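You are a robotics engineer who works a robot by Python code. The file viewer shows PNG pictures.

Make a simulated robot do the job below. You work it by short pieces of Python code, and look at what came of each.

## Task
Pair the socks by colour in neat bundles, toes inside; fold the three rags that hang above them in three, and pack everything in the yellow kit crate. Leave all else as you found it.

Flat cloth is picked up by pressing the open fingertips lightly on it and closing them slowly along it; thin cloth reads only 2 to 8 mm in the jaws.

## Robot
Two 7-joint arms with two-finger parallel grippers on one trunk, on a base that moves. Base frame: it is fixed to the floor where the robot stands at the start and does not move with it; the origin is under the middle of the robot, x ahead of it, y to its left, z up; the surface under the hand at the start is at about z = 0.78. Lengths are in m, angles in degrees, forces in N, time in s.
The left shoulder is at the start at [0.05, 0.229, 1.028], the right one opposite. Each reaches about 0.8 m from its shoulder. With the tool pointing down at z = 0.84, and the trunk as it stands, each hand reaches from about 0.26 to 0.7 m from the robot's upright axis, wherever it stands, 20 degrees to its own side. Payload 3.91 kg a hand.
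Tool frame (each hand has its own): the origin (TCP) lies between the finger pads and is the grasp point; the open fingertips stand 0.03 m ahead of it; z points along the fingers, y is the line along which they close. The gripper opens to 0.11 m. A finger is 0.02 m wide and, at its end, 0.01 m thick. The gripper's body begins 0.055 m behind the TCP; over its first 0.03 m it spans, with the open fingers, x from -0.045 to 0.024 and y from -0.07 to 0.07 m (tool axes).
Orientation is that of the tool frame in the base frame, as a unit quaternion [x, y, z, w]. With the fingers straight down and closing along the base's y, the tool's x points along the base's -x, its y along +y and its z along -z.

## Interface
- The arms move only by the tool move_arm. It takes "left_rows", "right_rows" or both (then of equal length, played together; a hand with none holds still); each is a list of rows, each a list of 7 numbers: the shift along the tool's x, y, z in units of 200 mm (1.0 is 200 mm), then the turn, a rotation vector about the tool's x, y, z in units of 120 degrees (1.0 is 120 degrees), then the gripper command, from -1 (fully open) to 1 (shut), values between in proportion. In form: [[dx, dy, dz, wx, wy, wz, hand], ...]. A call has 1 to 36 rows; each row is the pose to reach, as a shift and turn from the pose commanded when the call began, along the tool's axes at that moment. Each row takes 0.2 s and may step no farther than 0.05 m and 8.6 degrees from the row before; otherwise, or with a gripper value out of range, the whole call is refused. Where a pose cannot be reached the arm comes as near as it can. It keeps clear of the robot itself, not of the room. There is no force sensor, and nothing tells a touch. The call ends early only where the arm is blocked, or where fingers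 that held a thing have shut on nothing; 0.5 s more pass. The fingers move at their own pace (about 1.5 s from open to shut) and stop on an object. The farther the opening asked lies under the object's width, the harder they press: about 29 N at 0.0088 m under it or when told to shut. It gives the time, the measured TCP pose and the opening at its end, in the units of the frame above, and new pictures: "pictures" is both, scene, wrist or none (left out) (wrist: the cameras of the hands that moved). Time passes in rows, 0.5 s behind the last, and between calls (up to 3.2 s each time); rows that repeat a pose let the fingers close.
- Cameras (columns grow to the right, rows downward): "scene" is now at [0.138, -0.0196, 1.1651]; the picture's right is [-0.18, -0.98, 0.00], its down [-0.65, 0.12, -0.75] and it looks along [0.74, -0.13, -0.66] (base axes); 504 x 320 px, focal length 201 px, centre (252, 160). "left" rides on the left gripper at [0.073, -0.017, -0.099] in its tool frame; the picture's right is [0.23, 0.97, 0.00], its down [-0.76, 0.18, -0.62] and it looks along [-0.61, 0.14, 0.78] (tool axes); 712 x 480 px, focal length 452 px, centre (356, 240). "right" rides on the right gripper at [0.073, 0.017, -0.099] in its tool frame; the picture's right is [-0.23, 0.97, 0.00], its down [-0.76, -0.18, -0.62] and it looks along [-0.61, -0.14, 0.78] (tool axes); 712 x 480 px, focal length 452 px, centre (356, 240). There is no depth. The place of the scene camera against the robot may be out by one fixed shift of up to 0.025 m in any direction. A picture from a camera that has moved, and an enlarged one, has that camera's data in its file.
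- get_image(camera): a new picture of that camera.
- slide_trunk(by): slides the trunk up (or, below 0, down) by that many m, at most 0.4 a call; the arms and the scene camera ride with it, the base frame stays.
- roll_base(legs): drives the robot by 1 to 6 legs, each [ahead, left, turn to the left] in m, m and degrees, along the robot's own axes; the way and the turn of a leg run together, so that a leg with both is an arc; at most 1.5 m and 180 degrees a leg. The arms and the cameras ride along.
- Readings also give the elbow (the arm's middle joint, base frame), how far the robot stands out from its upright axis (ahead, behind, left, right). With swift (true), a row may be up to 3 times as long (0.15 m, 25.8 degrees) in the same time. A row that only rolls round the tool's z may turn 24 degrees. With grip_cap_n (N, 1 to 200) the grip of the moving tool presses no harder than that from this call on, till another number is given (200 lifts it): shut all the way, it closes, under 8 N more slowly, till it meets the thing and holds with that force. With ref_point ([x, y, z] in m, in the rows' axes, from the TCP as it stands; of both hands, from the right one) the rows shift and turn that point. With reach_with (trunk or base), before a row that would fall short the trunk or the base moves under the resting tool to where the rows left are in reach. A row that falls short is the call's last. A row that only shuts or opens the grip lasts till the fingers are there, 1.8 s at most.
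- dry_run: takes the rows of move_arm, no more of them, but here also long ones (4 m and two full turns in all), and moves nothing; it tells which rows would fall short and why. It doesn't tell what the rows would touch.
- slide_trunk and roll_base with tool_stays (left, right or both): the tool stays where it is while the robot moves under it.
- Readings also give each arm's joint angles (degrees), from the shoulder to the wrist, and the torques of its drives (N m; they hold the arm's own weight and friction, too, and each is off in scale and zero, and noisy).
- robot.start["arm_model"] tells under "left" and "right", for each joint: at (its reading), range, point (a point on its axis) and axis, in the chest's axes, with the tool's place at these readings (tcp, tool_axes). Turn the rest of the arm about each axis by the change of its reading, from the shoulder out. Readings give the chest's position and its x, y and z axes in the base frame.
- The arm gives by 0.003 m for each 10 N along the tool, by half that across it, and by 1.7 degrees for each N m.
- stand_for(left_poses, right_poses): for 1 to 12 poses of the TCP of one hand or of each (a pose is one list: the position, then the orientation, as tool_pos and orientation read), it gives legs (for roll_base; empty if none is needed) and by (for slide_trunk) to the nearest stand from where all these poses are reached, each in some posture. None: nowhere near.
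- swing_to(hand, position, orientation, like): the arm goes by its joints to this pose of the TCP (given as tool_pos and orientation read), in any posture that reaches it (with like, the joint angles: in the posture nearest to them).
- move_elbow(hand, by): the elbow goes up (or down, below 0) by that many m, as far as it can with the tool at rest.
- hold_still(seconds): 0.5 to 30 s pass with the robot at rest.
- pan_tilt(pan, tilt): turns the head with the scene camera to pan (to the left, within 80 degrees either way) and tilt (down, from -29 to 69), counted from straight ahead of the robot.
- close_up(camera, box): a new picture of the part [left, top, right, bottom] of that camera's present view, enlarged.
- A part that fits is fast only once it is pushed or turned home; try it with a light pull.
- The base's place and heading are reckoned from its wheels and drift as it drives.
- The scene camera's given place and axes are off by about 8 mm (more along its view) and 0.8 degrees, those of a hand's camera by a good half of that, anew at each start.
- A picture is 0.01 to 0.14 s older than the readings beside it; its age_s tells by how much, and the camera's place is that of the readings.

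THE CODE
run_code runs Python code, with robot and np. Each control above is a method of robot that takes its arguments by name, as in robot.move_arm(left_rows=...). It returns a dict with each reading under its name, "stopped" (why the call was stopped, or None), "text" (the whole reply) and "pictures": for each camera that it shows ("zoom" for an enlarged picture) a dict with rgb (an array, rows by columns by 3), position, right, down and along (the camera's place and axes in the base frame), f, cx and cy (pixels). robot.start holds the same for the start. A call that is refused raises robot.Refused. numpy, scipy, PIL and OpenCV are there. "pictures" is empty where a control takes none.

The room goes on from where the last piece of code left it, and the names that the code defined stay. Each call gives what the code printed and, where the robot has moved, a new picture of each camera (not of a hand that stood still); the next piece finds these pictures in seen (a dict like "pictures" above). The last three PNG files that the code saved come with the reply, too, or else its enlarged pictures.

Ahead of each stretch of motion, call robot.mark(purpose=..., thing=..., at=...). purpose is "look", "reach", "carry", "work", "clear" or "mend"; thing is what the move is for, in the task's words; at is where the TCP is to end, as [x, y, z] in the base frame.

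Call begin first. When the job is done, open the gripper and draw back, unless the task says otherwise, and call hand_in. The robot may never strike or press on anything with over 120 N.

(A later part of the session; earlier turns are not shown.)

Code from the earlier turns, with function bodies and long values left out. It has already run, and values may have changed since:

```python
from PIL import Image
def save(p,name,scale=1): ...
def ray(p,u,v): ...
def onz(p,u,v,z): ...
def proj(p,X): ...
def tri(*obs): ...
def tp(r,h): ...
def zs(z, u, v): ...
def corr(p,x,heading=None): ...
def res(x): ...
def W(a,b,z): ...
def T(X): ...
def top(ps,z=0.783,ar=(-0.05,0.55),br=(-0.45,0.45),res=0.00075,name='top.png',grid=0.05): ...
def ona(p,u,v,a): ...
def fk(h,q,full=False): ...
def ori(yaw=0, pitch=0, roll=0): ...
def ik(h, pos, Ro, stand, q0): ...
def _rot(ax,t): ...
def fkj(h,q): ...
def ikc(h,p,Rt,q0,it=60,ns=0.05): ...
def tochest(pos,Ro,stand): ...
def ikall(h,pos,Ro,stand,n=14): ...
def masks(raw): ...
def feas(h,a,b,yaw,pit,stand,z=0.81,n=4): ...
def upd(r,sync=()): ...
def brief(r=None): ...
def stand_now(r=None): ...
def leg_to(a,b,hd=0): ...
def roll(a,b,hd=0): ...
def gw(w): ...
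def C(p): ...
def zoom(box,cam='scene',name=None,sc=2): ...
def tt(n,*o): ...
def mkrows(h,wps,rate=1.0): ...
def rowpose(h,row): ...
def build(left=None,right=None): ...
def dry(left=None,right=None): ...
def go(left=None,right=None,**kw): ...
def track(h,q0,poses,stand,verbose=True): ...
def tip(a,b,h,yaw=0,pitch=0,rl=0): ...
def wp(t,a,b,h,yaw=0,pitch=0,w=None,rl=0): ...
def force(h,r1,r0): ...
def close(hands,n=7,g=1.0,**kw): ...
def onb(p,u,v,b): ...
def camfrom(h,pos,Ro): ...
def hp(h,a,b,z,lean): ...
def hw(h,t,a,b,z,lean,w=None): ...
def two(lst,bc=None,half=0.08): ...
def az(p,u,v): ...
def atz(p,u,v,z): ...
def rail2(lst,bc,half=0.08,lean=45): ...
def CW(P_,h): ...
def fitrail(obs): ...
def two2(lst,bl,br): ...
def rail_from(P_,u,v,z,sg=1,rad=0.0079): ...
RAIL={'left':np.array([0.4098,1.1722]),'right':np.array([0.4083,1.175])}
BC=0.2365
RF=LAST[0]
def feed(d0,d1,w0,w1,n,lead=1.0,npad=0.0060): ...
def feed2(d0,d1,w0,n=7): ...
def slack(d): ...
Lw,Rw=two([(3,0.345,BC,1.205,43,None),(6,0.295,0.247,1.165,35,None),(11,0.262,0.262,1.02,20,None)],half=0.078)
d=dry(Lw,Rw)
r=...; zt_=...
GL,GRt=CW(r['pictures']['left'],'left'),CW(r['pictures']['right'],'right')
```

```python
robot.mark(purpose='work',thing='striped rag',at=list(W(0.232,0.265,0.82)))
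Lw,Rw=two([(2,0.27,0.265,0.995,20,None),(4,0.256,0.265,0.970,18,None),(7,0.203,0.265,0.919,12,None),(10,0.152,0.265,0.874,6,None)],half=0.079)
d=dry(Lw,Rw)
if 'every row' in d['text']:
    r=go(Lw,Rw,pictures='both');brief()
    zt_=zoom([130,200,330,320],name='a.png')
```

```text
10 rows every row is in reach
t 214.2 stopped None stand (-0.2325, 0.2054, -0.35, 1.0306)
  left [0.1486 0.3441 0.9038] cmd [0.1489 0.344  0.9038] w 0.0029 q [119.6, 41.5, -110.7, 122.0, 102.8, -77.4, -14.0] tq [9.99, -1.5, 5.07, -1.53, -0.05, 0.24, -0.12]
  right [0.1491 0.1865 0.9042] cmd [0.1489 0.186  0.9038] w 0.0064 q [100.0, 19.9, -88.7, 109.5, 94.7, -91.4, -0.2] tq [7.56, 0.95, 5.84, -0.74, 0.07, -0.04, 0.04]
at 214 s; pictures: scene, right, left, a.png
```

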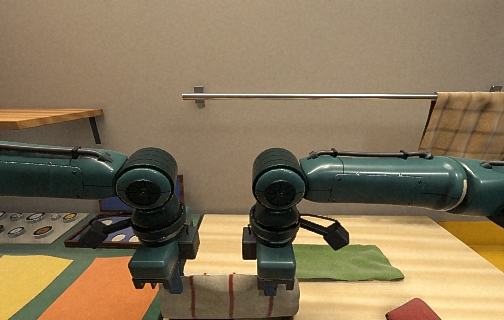

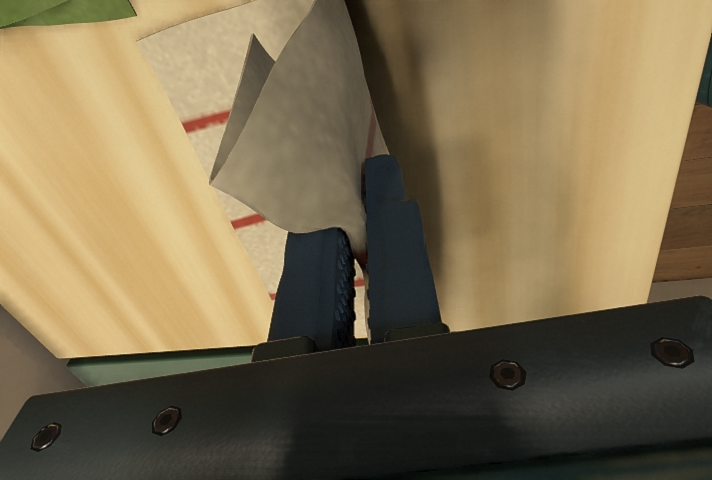

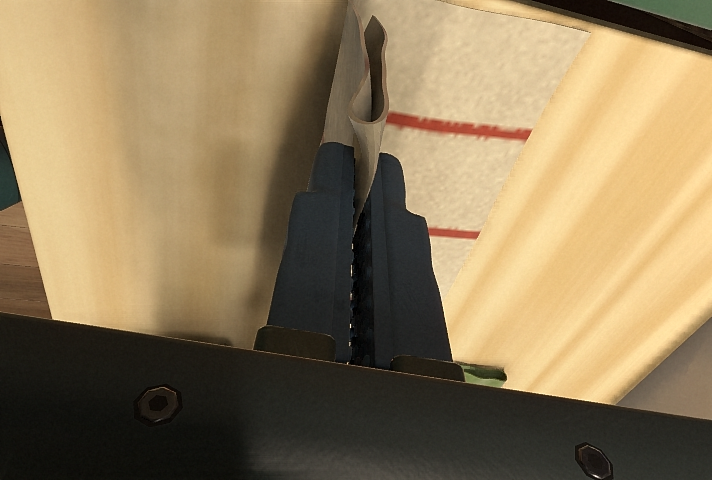

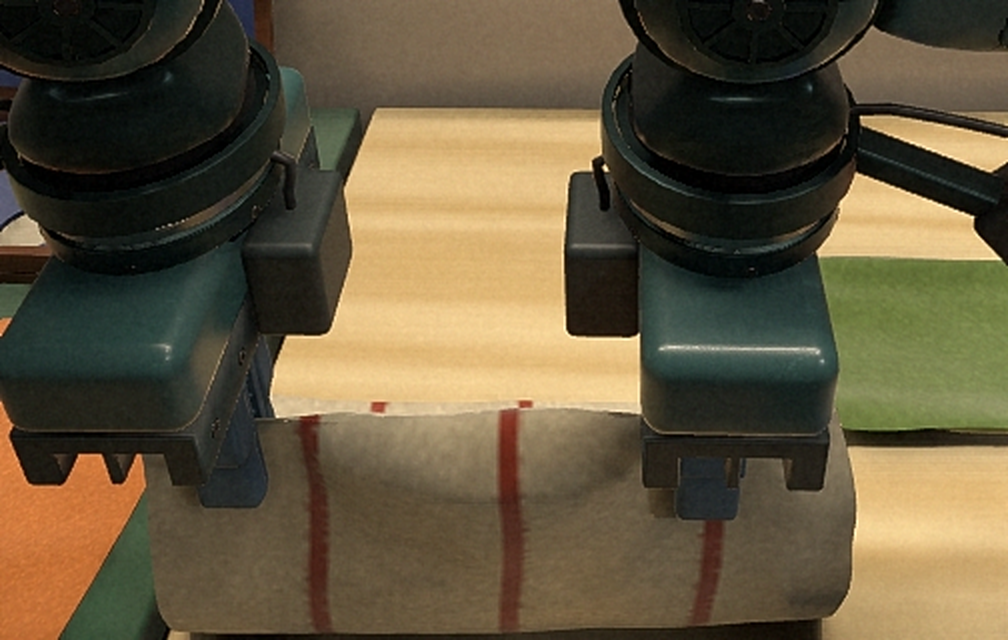

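```python
GL,GRt=CW(r['pictures']['left'],'left'),CW(r['pictures']['right'],'right')
print('hem L',[T(onz(GL,u,v,0.782)) for u,v in [(590,33),(532,135),(478,236)]])
print('hem R',[T(onz(GRt,u,v,0.782)) for u,v in [(138,40),(185,130),(234,226)]])
print('bend',[T(onz(zt_,u/2,v/2,0.792)) for u,v in [(170,627),(510,632),(830,617)]])
Lw,Rw=two([(3,0.149,0.265,0.868,-8,None),(5,0.161,0.265,0.857,-15,None),(7,0.186,0.265,0.841,-21,None),(9,0.212,0.265,0.817,-26,None),(12,0.231,0.265,0.795,-30,None)],half=0.079)
d=dry(Lw,Rw)
```

```text
hem L [array([0.2619, 0.3807, 0.782 ]), array([0.2592, 0.3288, 0.782 ]), array([0.2577, 0.26  , 0.782 ])]
hem R [array([0.2607, 0.146 , 0.782 ]), array([0.2599, 0.1935, 0.782 ]), array([0.2595, 0.2601, 0.782 ])]
bend [array([0.1599, 0.3853, 0.792 ]), array([0.1608, 0.2565, 0.792 ]), array([0.1685, 0.1349, 0.792 ])]
12 rows every row is in reach
at 215 s; pictures: scene
```

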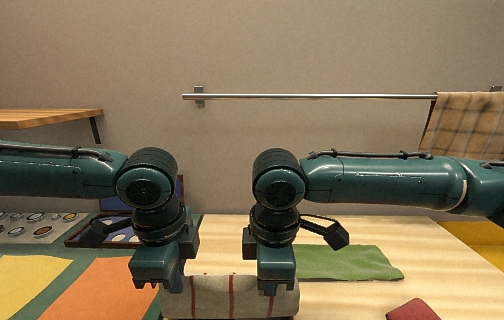

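```python
Lw,Rw=two([(3,0.153,0.264,0.869,-8,None),(5,0.166,0.264,0.858,-15,None),(7,0.192,0.264,0.841,-21,None),(9,0.218,0.264,0.817,-26,None),(12,0.238,0.264,0.795,-30,None)],half=0.0795)
d=dry(Lw,Rw)
if 'every row' in d['text']:
    r=go(Lw,Rw,pictures='both');brief()
    zt_=zoom([130,220,310,320],name='a.png')
```

```text
12 rows every row is in reach
t 217.4 stopped None stand (-0.2325, 0.2054, -0.35, 1.0312)
  left [0.2525 0.3434 0.8208] cmd [0.253  0.3435 0.821 ] w 0.0029 q [96.0, 19.7, -111.3, 63.1, 123.4, -98.8, -50.4] tq [16.0, 0.79, 4.46, -0.79, 0.16, -0.13, -0.01]
  right [0.2528 0.1848 0.8209] cmd [0.253  0.1845 0.821 ] w 0.0025 q [85.5, 2.1, -90.9, 48.2, 109.3, -106.5, -41.2] tq [10.45, -0.75, 4.65, 0.52, 0.33, -0.31, -0.03]
at 217 s; pictures: scene, right, left, a.png
```

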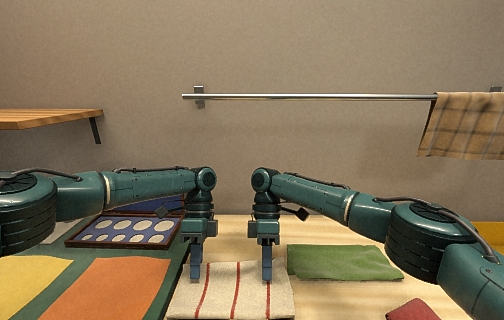

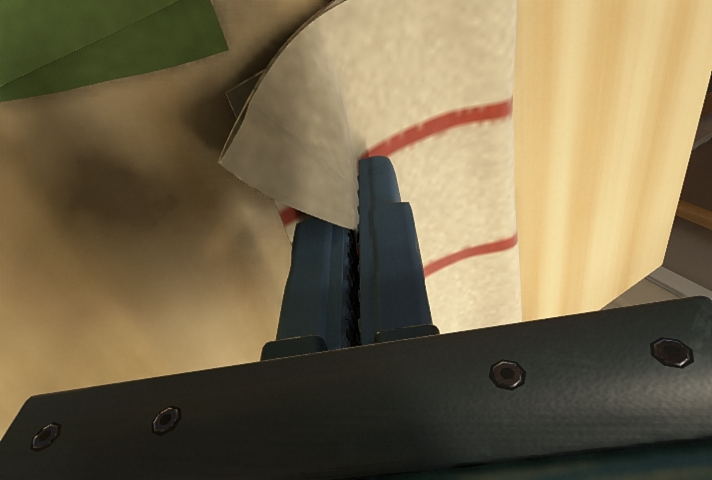

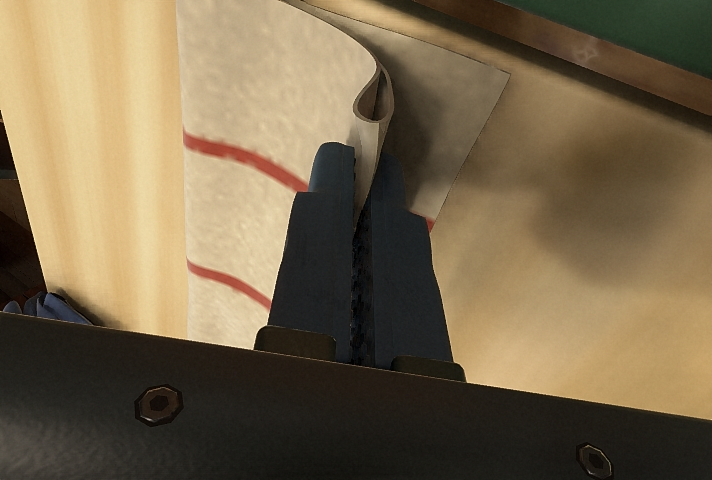

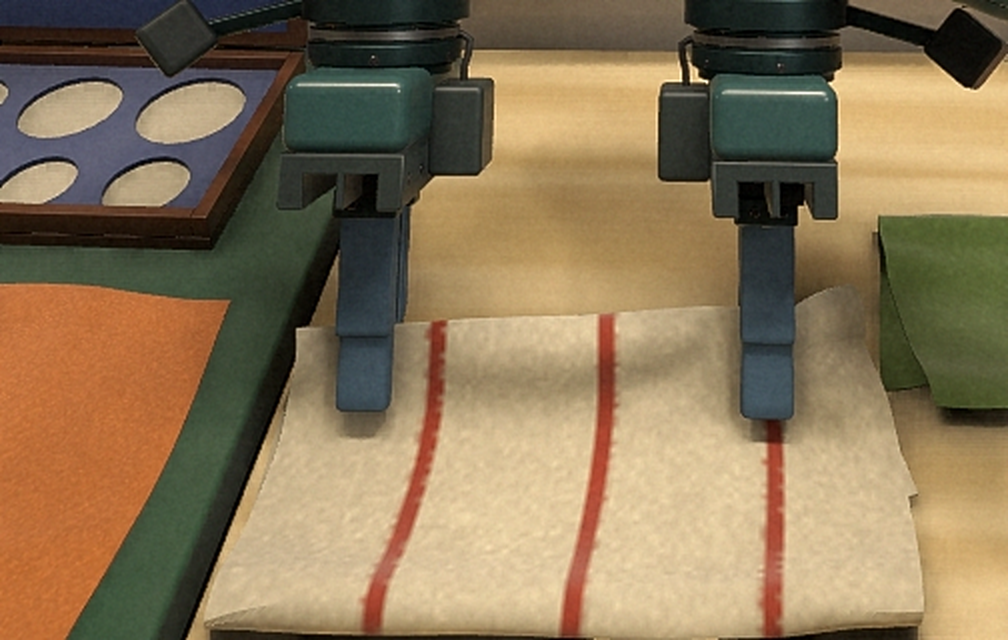

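```python
robot.mark(purpose='clear',thing='striped rag',at=list(W(0.24,0.26,0.93)))
Lw,Rw=two([(3,0.245,0.264,0.798,-27,0.02),(5,0.268,0.264,0.803,-17,0.026),(7,0.283,0.264,0.822,-8,0.035),(13,0.22,0.255,0.90,12,0.05,0.125)],half=0.0795)
d=dry(Lw,Rw)
if 'every row' in d['text']:
    r=go(Lw,Rw,pictures='both');brief()
    zt_=zoom([130,220,310,320],name='a.png')
    GL,GRt=CW(r['pictures']['left'],'left'),CW(r['pictures']['right'],'right')
    _=top([C(r['pictures']['scene']),zt_],z=0.787,br=(0.06,0.46),ar=(0.1,0.36),res=0.0004,name='b.png',grid=0.02)
```

```text
13 rows every row is in reach
t 220.7 stopped None stand (-0.2325, 0.2054, -0.35, 1.0316)
  left [0.2138 0.3797 0.9294] cmd [0.2138 0.38   0.9293] w 0.0501 q [121.9, 44.4, -112.8, 112.7, 100.0, -76.9, -25.6] tq [10.98, -0.89, 5.2, -1.37, -0.19, 0.29, -0.1]
  right [0.214  0.1297 0.9297] cmd [0.2138 0.13   0.9293] w 0.051 q [104.0, 28.9, -91.1, 105.7, 92.0, -89.2, -13.3] tq [8.23, -0.36, 5.8, -1.32, -0.04, 0.01, -0.05]
at 221 s; pictures: scene, right, left, a.png, b.png
```

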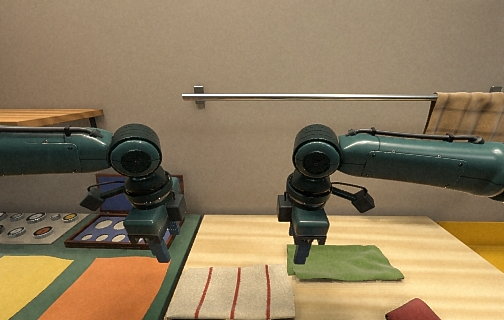

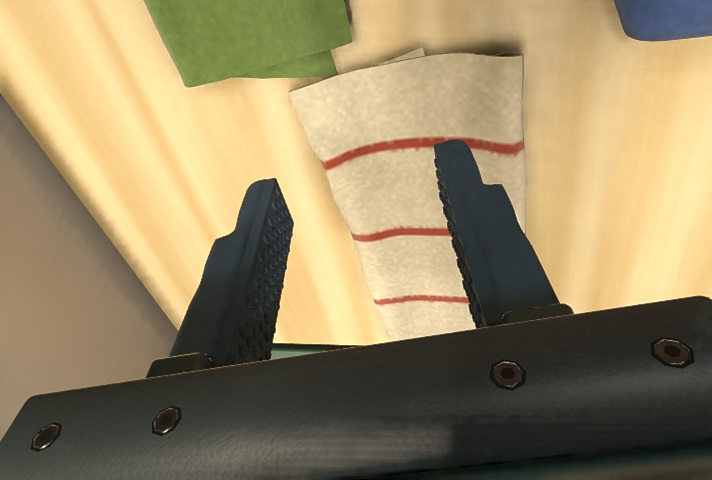

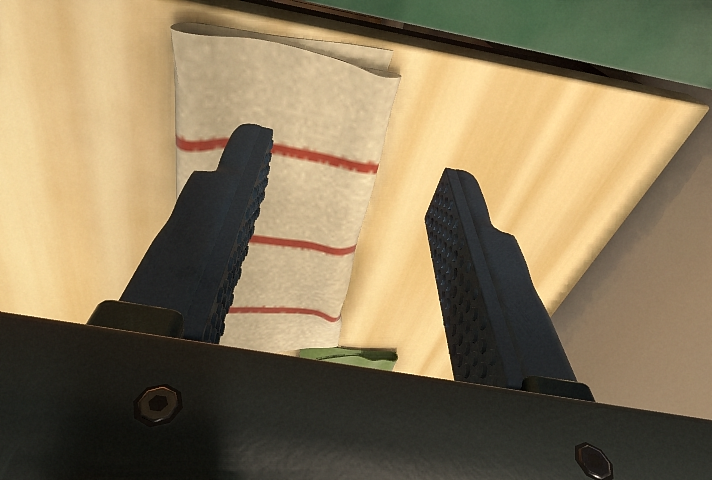

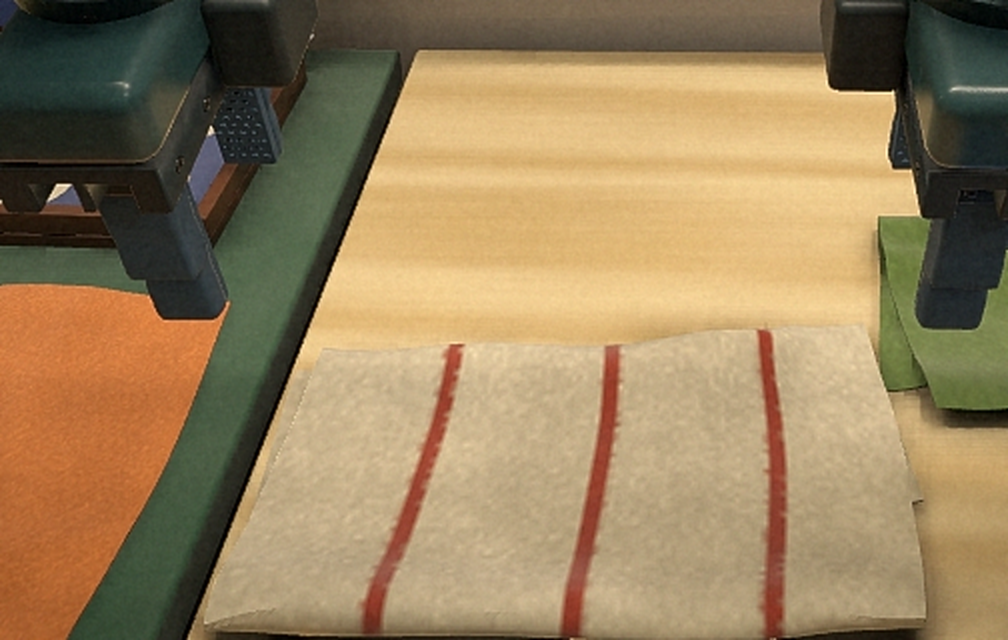

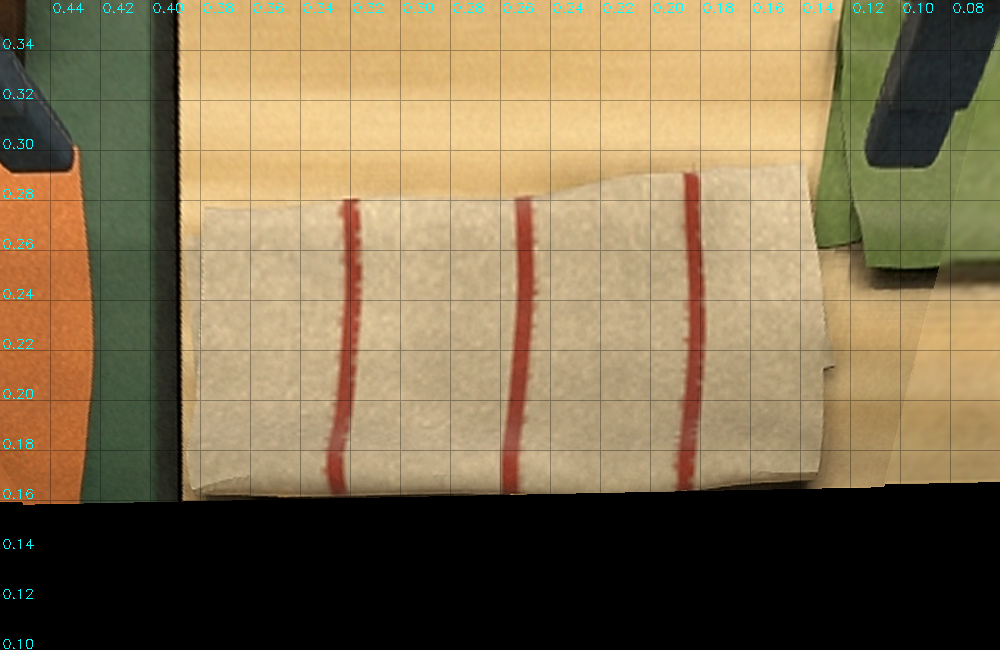

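```python
zl=zoom([150,0,430,150],'left',name='a.png',sc=1.4)
zr_=zoom([270,10,550,160],'right',name='b.png',sc=1.4)
print(T(onz(GRt,423,48,0.785)),T(onz(GRt,289,92,0.792)),T(onz(GRt,523,55,0.788)),T(onz(GL,392,51,0.782)),T(onz(GL,400,75,0.79)),T(onz(GL,171,26,0.787)))
```

```text
[0.209  0.1276 0.785 ] [0.2833 0.1363 0.792 ] [0.1623 0.1379 0.788 ] [0.2632 0.3821 0.782 ] [0.2679 0.3734 0.79  ] [0.1584 0.3773 0.787 ]
at 221 s; pictures: a.png, b.png
```

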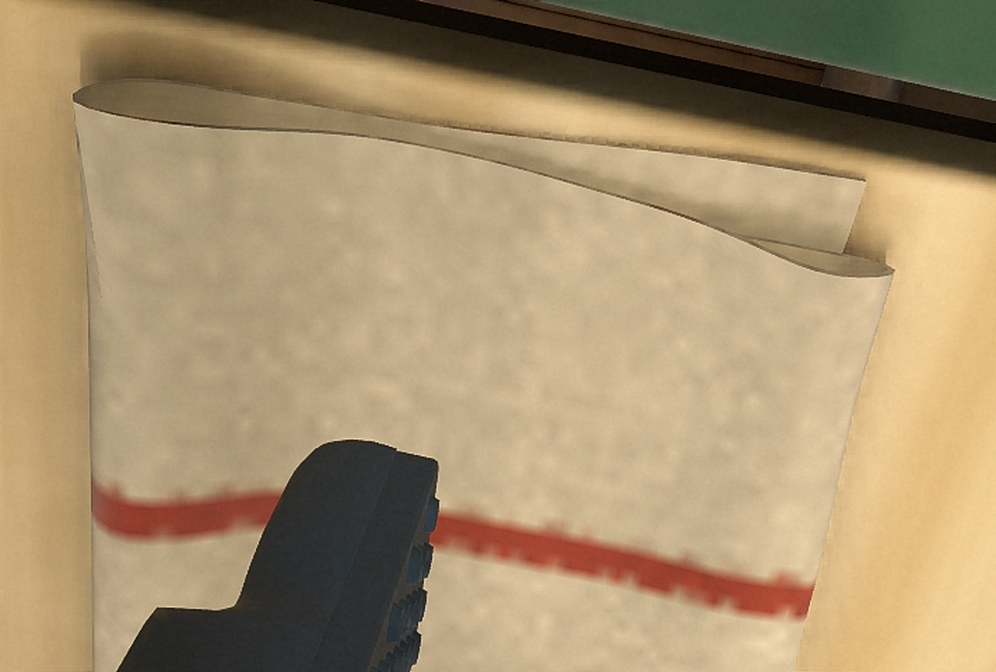

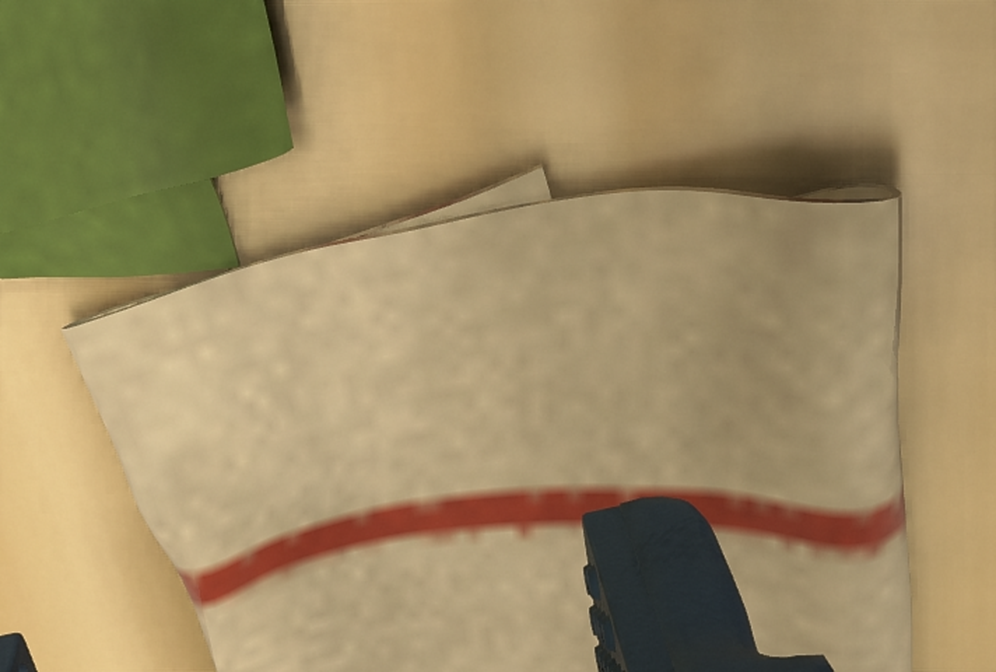

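```python
robot.mark(purpose='reach',thing='checked rag',at=list(W(0.408,-0.335,1.18)))
r=roll(-0.272,-0.315);brief()
zs_=zoom([185,75,335,175],name='c.png')
zc2=zoom([270,190,470,320],name='b.png')
```

```text
t 229.7 stopped stopped in leg 1: the robot was blocked (the scanner: something stands in the base's way); the commanded pose is now the measured one stand (-0.2639, -0.3058, 0.65, 1.0318)
  left [ 0.1786 -0.1266  0.9293] cmd [ 0.1786 -0.1266  0.9293] w 0.0501 q [121.9, 44.4, -112.8, 112.7, 100.0, -76.9, -25.6] tq [11.03, -1.33, 5.27, -1.48, -0.2, 0.33, -0.08]
  right [ 0.1815 -0.3766  0.9292] cmd [ 0.1815 -0.3766  0.9292] w 0.051 q [104.0, 28.9, -91.1, 105.7, 92.0, -89.2, -13.3] tq [8.63, 0.31, 5.99, -1.34, -0.05, 0.05, 0.02]
at 230 s; pictures: scene, right, left, c.png, b.png
```

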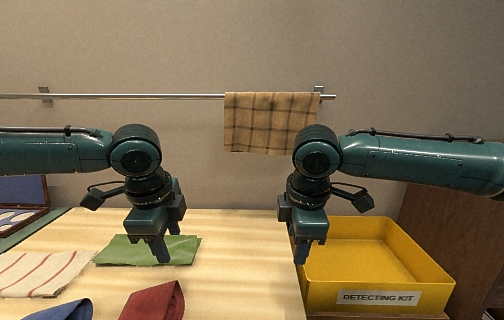

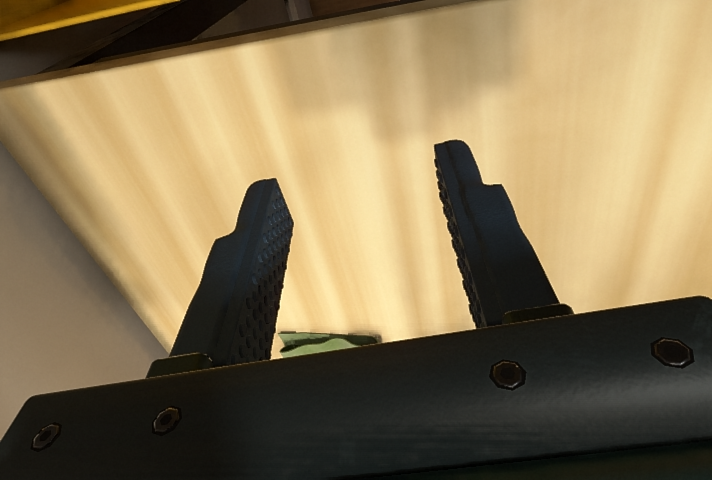

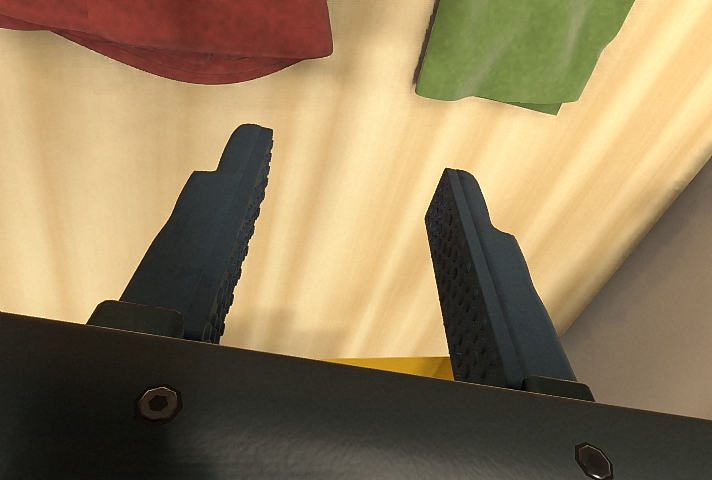

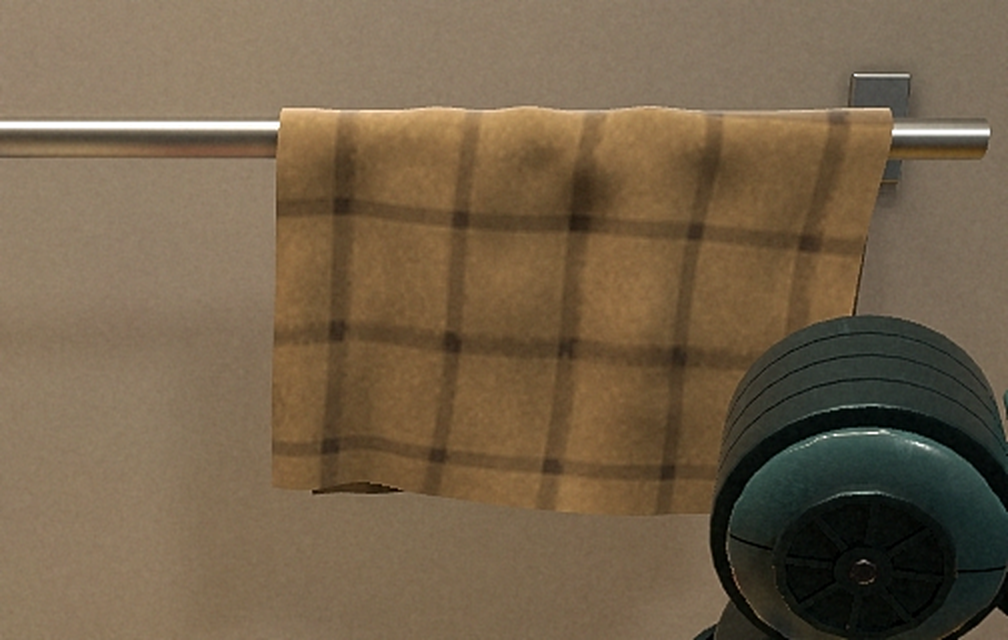

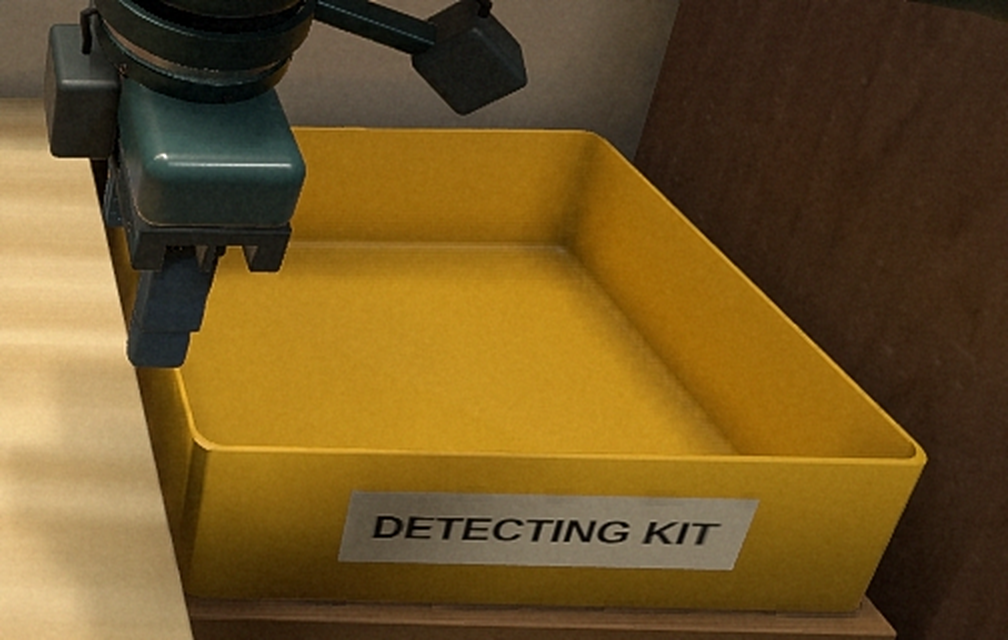

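```python
print('rail',ona(zs_,60,69.5,0.408),'top',ona(zs_,140,54,0.408),ona(zs_,445,54,0.408))
print('front',[ona(zs_,u/2,v/2,0.399) for u,v in [(273,486),(370,481),(440,496),(550,510),(700,515)]])
print('back',[ona(zs_,u/2,v/2,0.418) for u,v in [(313,493),(390,492)]])
print('stripe',[ona(zs_,u/2,v/2,0.399) for u,v in [(342,206),(460,220),(580,222),(696,231),(810,243)]])
LEAN=50;BC=-0.333
Lw,Rw=two([(4,0.27,-0.275,1.0,24,0.05,0.115),(11,0.378,BC,1.212,LEAN,0.05,0.083)])
Lx,Rx=rail2([(18,0.068,0.0065,0.075),(24,0.0,None,0.0)],BC,half=0.083,lean=LEAN)
d=dry(Lw+Lx,Rw+Rx)
if 'every row' in d['text']:
    r=go(Lw,Rw,pictures='both');brief()
    za=zoom([300,0,460,100],'right',name='a.png',sc=1);zb=zoom([260,0,420,100],'left',name='b.png',sc=1)
    zs_=zoom([185,75,335,175],name='c.png')
```

```text
rail [ 0.408  -0.1479  1.182 ] top [ 0.408  -0.2128  1.1938] [ 0.408  -0.4518  1.1941]
front [array([ 0.399 , -0.2041,  1.0399]), array([ 0.399 , -0.246 ,  1.0426]), array([ 0.399 , -0.276 ,  1.0361]), array([ 0.399 , -0.3234,  1.0303]), array([ 0.399 , -0.3877,  1.0288])]
back [array([ 0.418 , -0.2185,  1.0308]), array([ 0.418 , -0.2529,  1.0316])]
stripe [array([ 0.399 , -0.2373,  1.1571]), array([ 0.399 , -0.2843,  1.1518]), array([ 0.399 , -0.3321,  1.1512]), array([ 0.399 , -0.3782,  1.1479]), array([ 0.399 , -0.4236,  1.1435])]
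24 rows every row is in reach
t 232.5 stopped None stand (-0.2639, -0.3058, 0.65, 1.0319)
  left [ 0.3547 -0.25    1.2313] cmd [ 0.355  -0.25    1.2313] w 0.0501 q [132.7, 7.4, -102.3, 53.3, 92.3, -75.0, -44.0] tq [13.72, 2.17, 3.33, -2.89, -0.62, 0.83, -0.12]
  right [ 0.3543 -0.4157  1.232 ] cmd [ 0.355  -0.416   1.2313] w 0.051 q [124.5, 17.7, -84.8, 61.1, 76.8, -83.2, -46.2] tq [9.55, 1.33, 4.31, -0.72, -0.35, 0.47, 0.06]
at 232 s; pictures: scene, right, left, a.png, b.png, c.png
```

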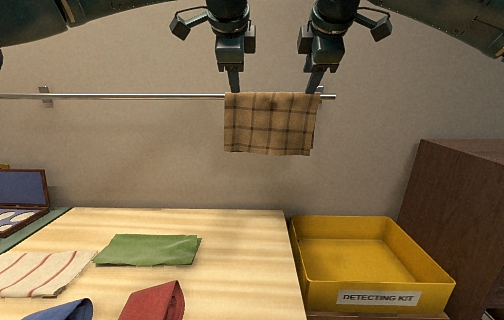

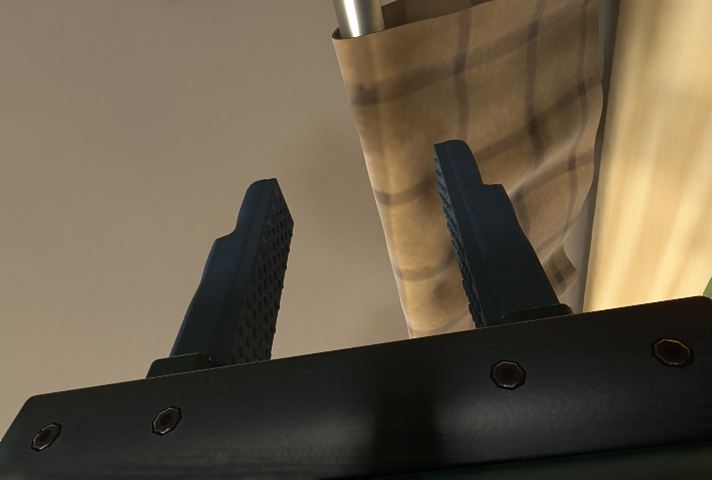

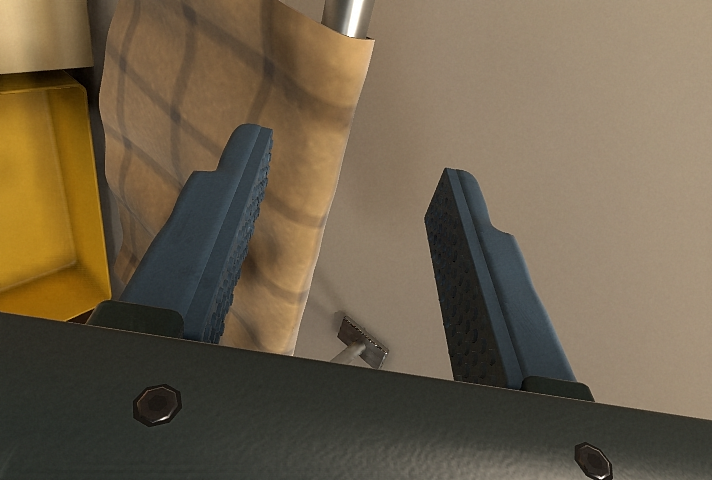

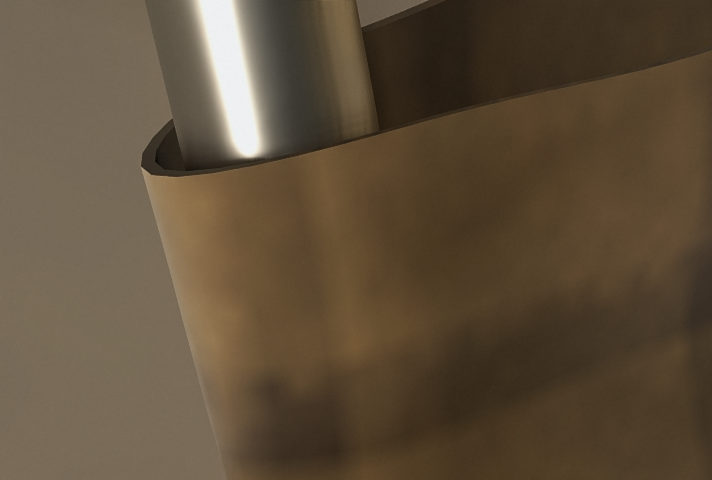

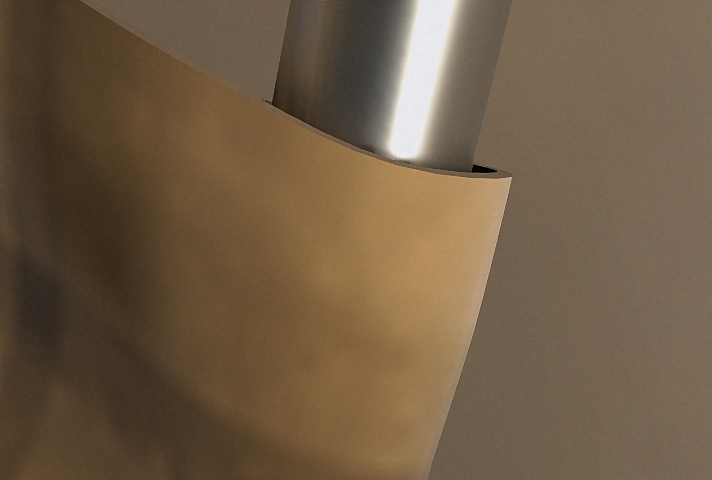

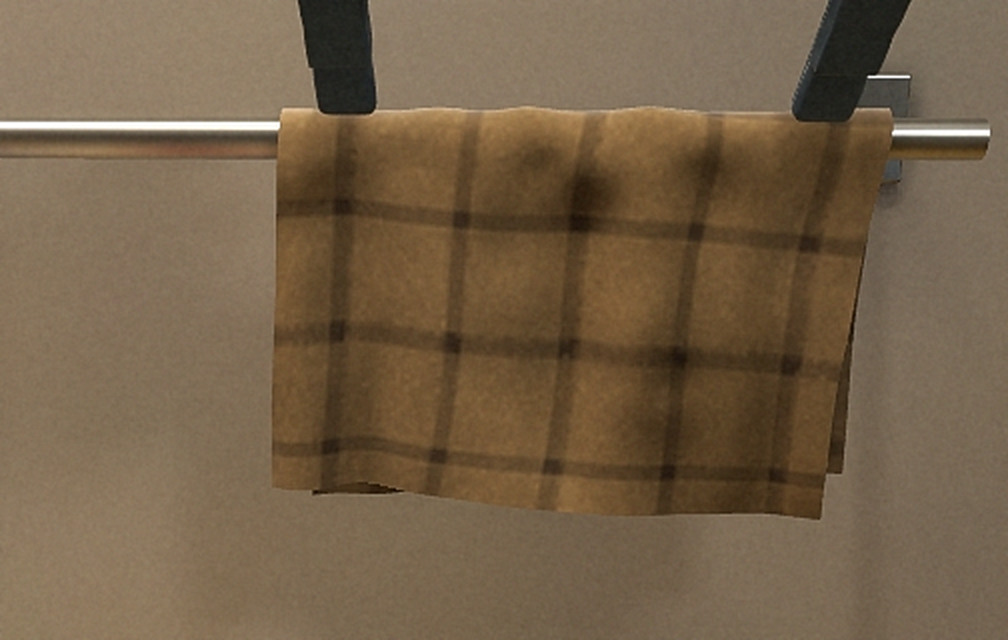

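```python
import inspect
za=zoom([300,0,600,200],'right','za2.png',1) if False else za
Pa=CW(za,'right');Pb=CW(zb,'left')
print(za['rgb'].shape,zb['rgb'].shape)
Image.fromarray(za['rgb']).save('za.png');Image.fromarray(zb['rgb']).save('zb.png')
def tang(P_,pts):
    return [az(P_,u,v) for u,v in pts]
for nm,P_,e1,e2 in (('right',Pa,[(146,3),(176,125)],[(357,3),(378,120)]),('left',Pb,[(511,3),(474,155)],[(289,3),(273,90)])):
    for e in (e1,e2):
        for u,v in e:
            o,d=az(P_,u,v); n=np.array([-d[1],d[0]])
            print(nm,u,v,o,d,'dist of RAIL',(RAIL[nm]-o)@n)
s=robot.get_image(camera='scene')['pictures']['scene'];save(s,'s.png',2)
brief()
```

```text
(480, 712, 3) (480, 712, 3)
right 146 3 [0.2699 1.2808] [ 0.8194 -0.5732] dist of RAIL -0.00732318382854071
right 176 125 [0.2699 1.2808] [ 0.8192 -0.5735] dist of RAIL -0.007243479695256717
right 357 3 [0.2699 1.2808] [ 0.7635 -0.6458] dist of RAIL 0.00864873392349785
right 378 120 [0.2699 1.2808] [ 0.7635 -0.6458] dist of RAIL 0.008659767694184072
left 511 3 [0.2787 1.2754] [ 0.8128 -0.5826] dist of RAIL -0.0075645325193546145
left 474 155 [0.2787 1.2754] [ 0.8124 -0.5832] dist of RAIL -0.007444757350882897
left 289 3 [0.2787 1.2754] [ 0.7529 -0.6581] dist of RAIL 0.00850894168123465
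left 273 90 [0.2787 1.2754] [ 0.7526 -0.6585] dist of RAIL 0.008589631455273746
t 232.5 stopped None stand (-0.2639, -0.3058, 0.65, 1.0319)
  left [ 0.3547 -0.25    1.2313] cmd [ 0.355  -0.25    1.2313] w 0.0501 q [132.7, 7.4, -102.3, 53.3, 92.3, -75.0, -44.0] tq [13.72, 2.17, 3.33, -2.89, -0.62, 0.83, -0.12]
  right [ 0.3543 -0.4157  1.232 ] cmd [ 0.355  -0.416   1.2313] w 0.051 q [124.5, 17.7, -84.8, 61.1, 76.8, -83.2, -46.2] tq [9.55, 1.33, 4.31, -0.72, -0.35, 0.47, 0.06]
at 232 s; pictures: za.png, zb.png, s.png
```

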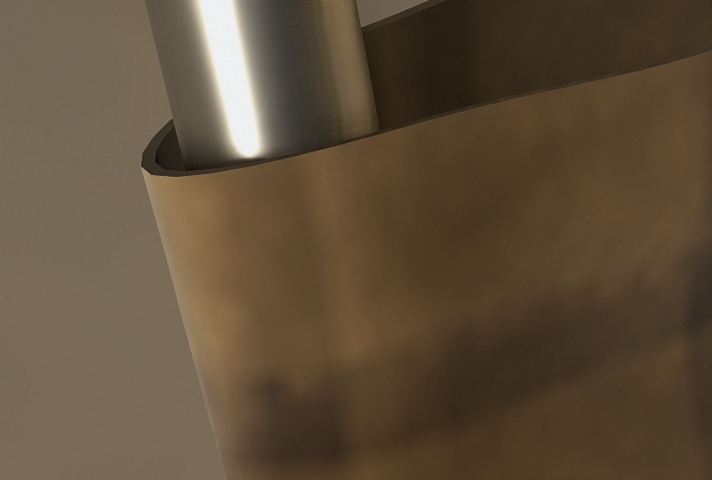

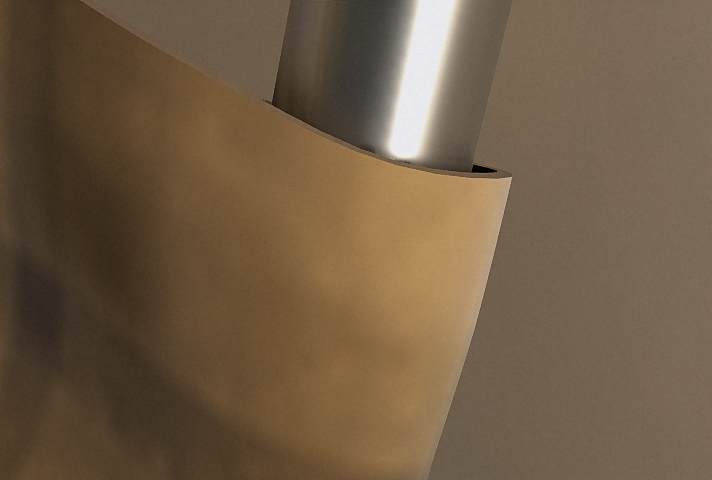

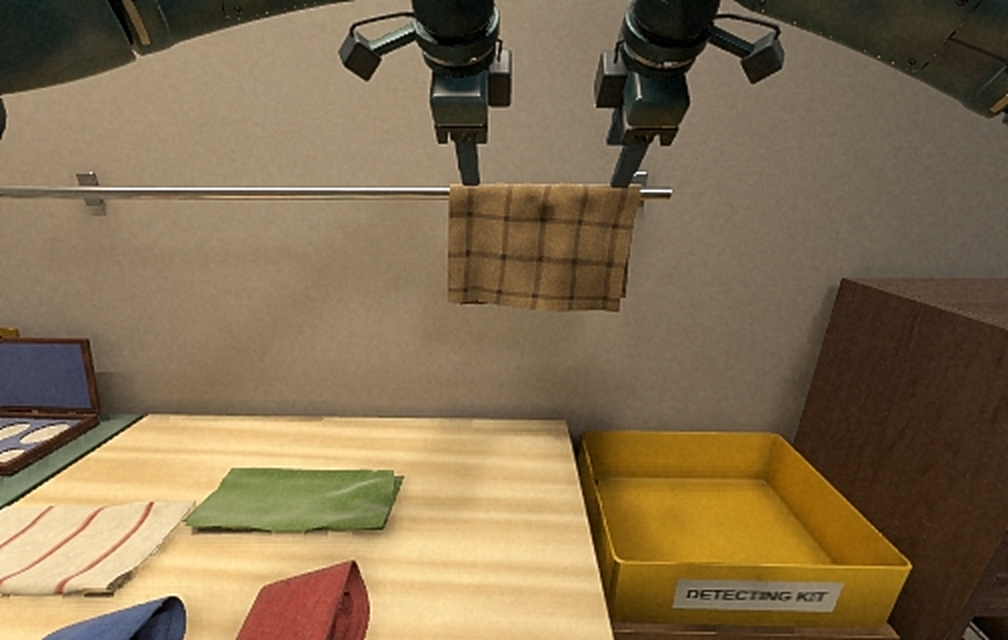

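```python
for h in RAIL: RAIL[h]=RAIL[h]-0.0006*np.array([0.6,0.8])
print(T(ona(C(s),641/2,180/2,0.515)) if False else '')
lL=[(3,-0.004,0.037,0.051),(5,0.004,0.0441,0.051),(7,0.012,0.0441,0.051),(9,0.018,0.033,0.062),(13,0.068,0.016,0.075)]
lR=[(3,-0.004,0.030,0.051),(5,0.004,0.031,0.055),(7,0.012,0.031,0.058),(9,0.020,0.030,0.062),(13,0.068,0.016,0.075)]
Lw=rail2(lL,BC,0.083,LEAN)[0];Rw=rail2(lR,BC,0.083,LEAN)[1]
d=dry(Lw,Rw);print(d['text'][:300])
assert 'every row' in d['text']
robot.mark(purpose='reach',thing='checked rag',at=list(Lw[-1][1]))
r=go(Lw,Rw,pictures='both');brief();R0=r
zs_=zoom([205,80,345,170],name='z.png',sc=2)
```

```text
13 rows every row is in reach
every row is in reach
t 235.6 stopped None stand (-0.2639, -0.3058, 0.65, 1.0323)
  left [ 0.4244 -0.2497  1.1309] cmd [ 0.4247 -0.25    1.1308] w 0.0746 q [120.9, 5.4, -106.4, 49.5, 86.7, -63.7, -42.7] tq [15.26, 2.38, 3.3, -2.35, -0.66, 0.86, -0.02]
  right [ 0.4235 -0.4159  1.1336] cmd [ 0.4232 -0.416   1.1336] w 0.0749 q [114.0, 16.1, -89.4, 57.3, 71.8, -71.4, -45.4] tq [10.62, 0.06, 4.98, -0.85, -0.33, 0.36, -0.01]
at 236 s; pictures: scene, right, left, z.png
```

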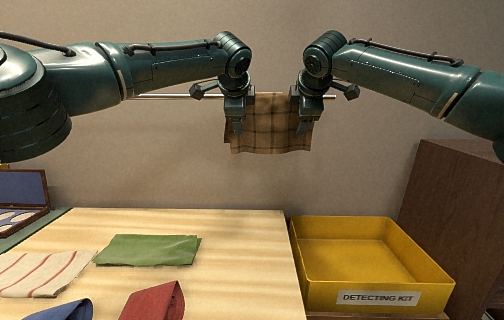

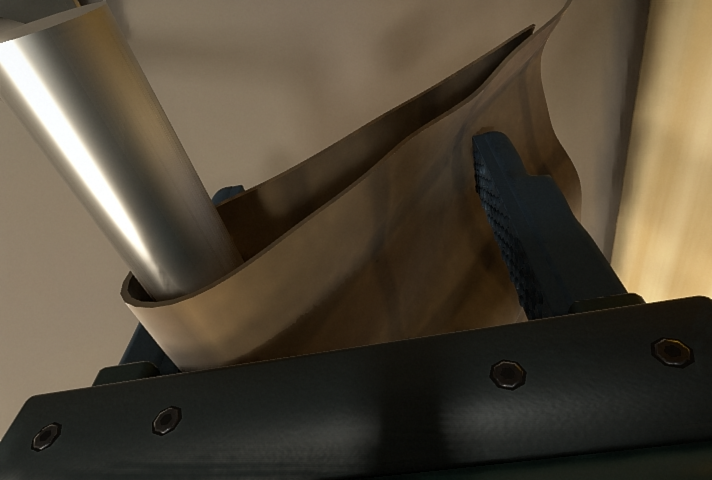

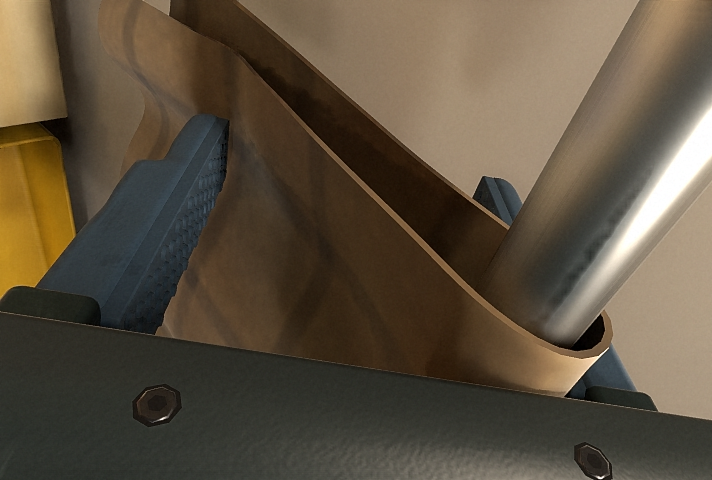

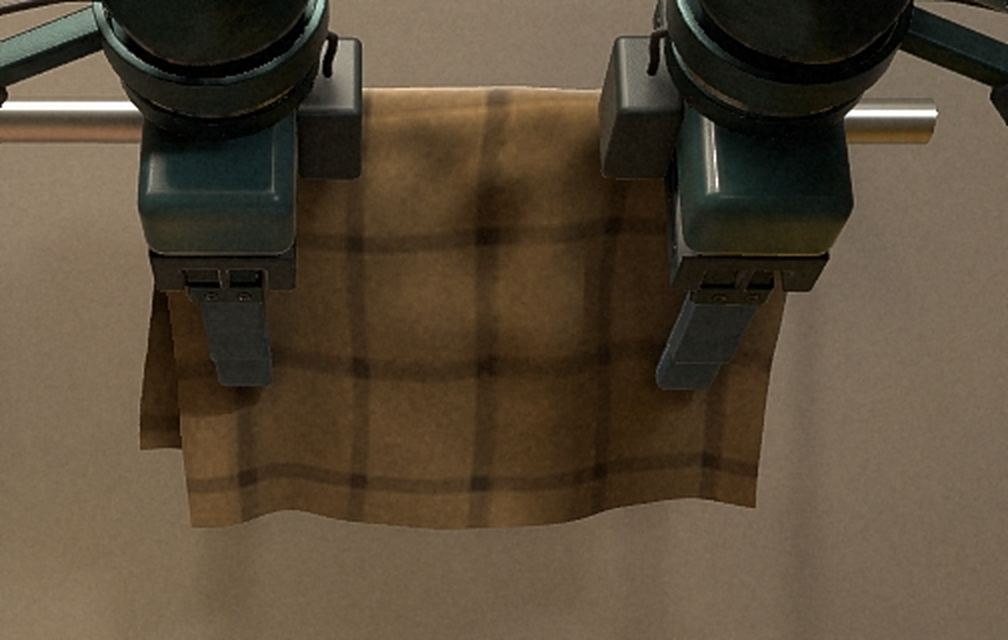

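```python
for a_ in (0.40,0.42,0.44):
    print(a_,[np.round(ona(zs_,u/2,v/2,a_),4) for u,v in ((192,527),(141,448),(757,507),(450,529),(290,510))])
PR=CW(r['pictures']['right'],'right');PL=CW(r['pictures']['left'],'left')
for b_ in (-0.445,-0.452,-0.46): print(b_,onb(PR,534,27,b_),onb(PR,569,0,b_))
tt('front right',(zs_,757/2,507/2),(PR,569,0))
```

```text
0.4 [array([ 0.4   , -0.2236,  1.0313]), array([ 0.4   , -0.2051,  1.063 ]), array([ 0.4   , -0.4411,  1.0418]), array([ 0.4   , -0.324 ,  1.0316]), array([ 0.4   , -0.262 ,  1.0387])]
0.42 [array([ 0.42  , -0.2208,  1.0246]), array([ 0.42  , -0.2016,  1.0575]), array([ 0.42  , -0.4466,  1.0355]), array([ 0.42  , -0.325 ,  1.0249]), array([ 0.42  , -0.2606,  1.0323])]
0.44 [array([ 0.44  , -0.218 ,  1.0179]), array([ 0.44  , -0.1981,  1.052 ]), array([ 0.44  , -0.452 ,  1.0292]), array([ 0.44  , -0.326 ,  1.0182]), array([ 0.44  , -0.2592,  1.0259])]
-0.445 [ 0.4208 -0.445   1.0567] [ 0.4241 -0.445   1.0325]
-0.452 [ 0.4081 -0.452   1.0761] [ 0.411  -0.452   1.0556]
-0.46 [ 0.3937 -0.46    1.0982] [ 0.3959 -0.46    1.0819]
front right [ 0.4221 -0.4465  1.0352] [0.0007, 0.0007]
at 236 s; pictures: none, as the robot has not moved
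```

```python
lL=[(2,0.064,0.0062,0.075),(3,0.063,0.0060,0.075),(11,0.010,0.0058,0.068)]
lR=[(2,0.070,0.0062,0.075),(3,0.069,0.0060,0.075),(11,0.009,0.0058,0.068)]
Lw=rail2(lL,BC,0.083,LEAN)[0];Rw=rail2(lR,BC,0.083,LEAN)[1]
d=dry(Lw,Rw);assert 'every row' in d['text']
robot.mark(purpose='work',thing='checked rag',at=list(Lw[-1][1]))
r=go(Lw,Rw,pictures='both');brief()
print(force('left',r,R0),force('right',r,R0))
zs_=zoom([205,80,365,190],name='z.png',sc=2)
```

```text
11 rows every row is in reach
t 239.3 stopped None stand (-0.2639, -0.3058, 0.65, 1.0314)
  left [ 0.3773 -0.2491  1.1645] cmd [ 0.376 -0.25   1.163] w 0.0686 q [128.0, 10.4, -105.9, 61.7, 87.4, -68.1, -36.8] tq [12.97, 0.55, 3.62, -1.46, 0.22, 0.11, -0.09]
  right [ 0.3753 -0.416   1.1672] cmd [ 0.3737 -0.416   1.1664] w 0.0705 q [118.4, 20.7, -87.0, 68.2, 72.4, -78.4, -40.7] tq [8.95, -1.53, 4.31, -0.23, 0.38, -0.34, 0.0]
[4.6664 0.2662 4.2423] [ 3.8453 -0.3358  3.7025]
at 239 s; pictures: scene, right, left, z.png
```

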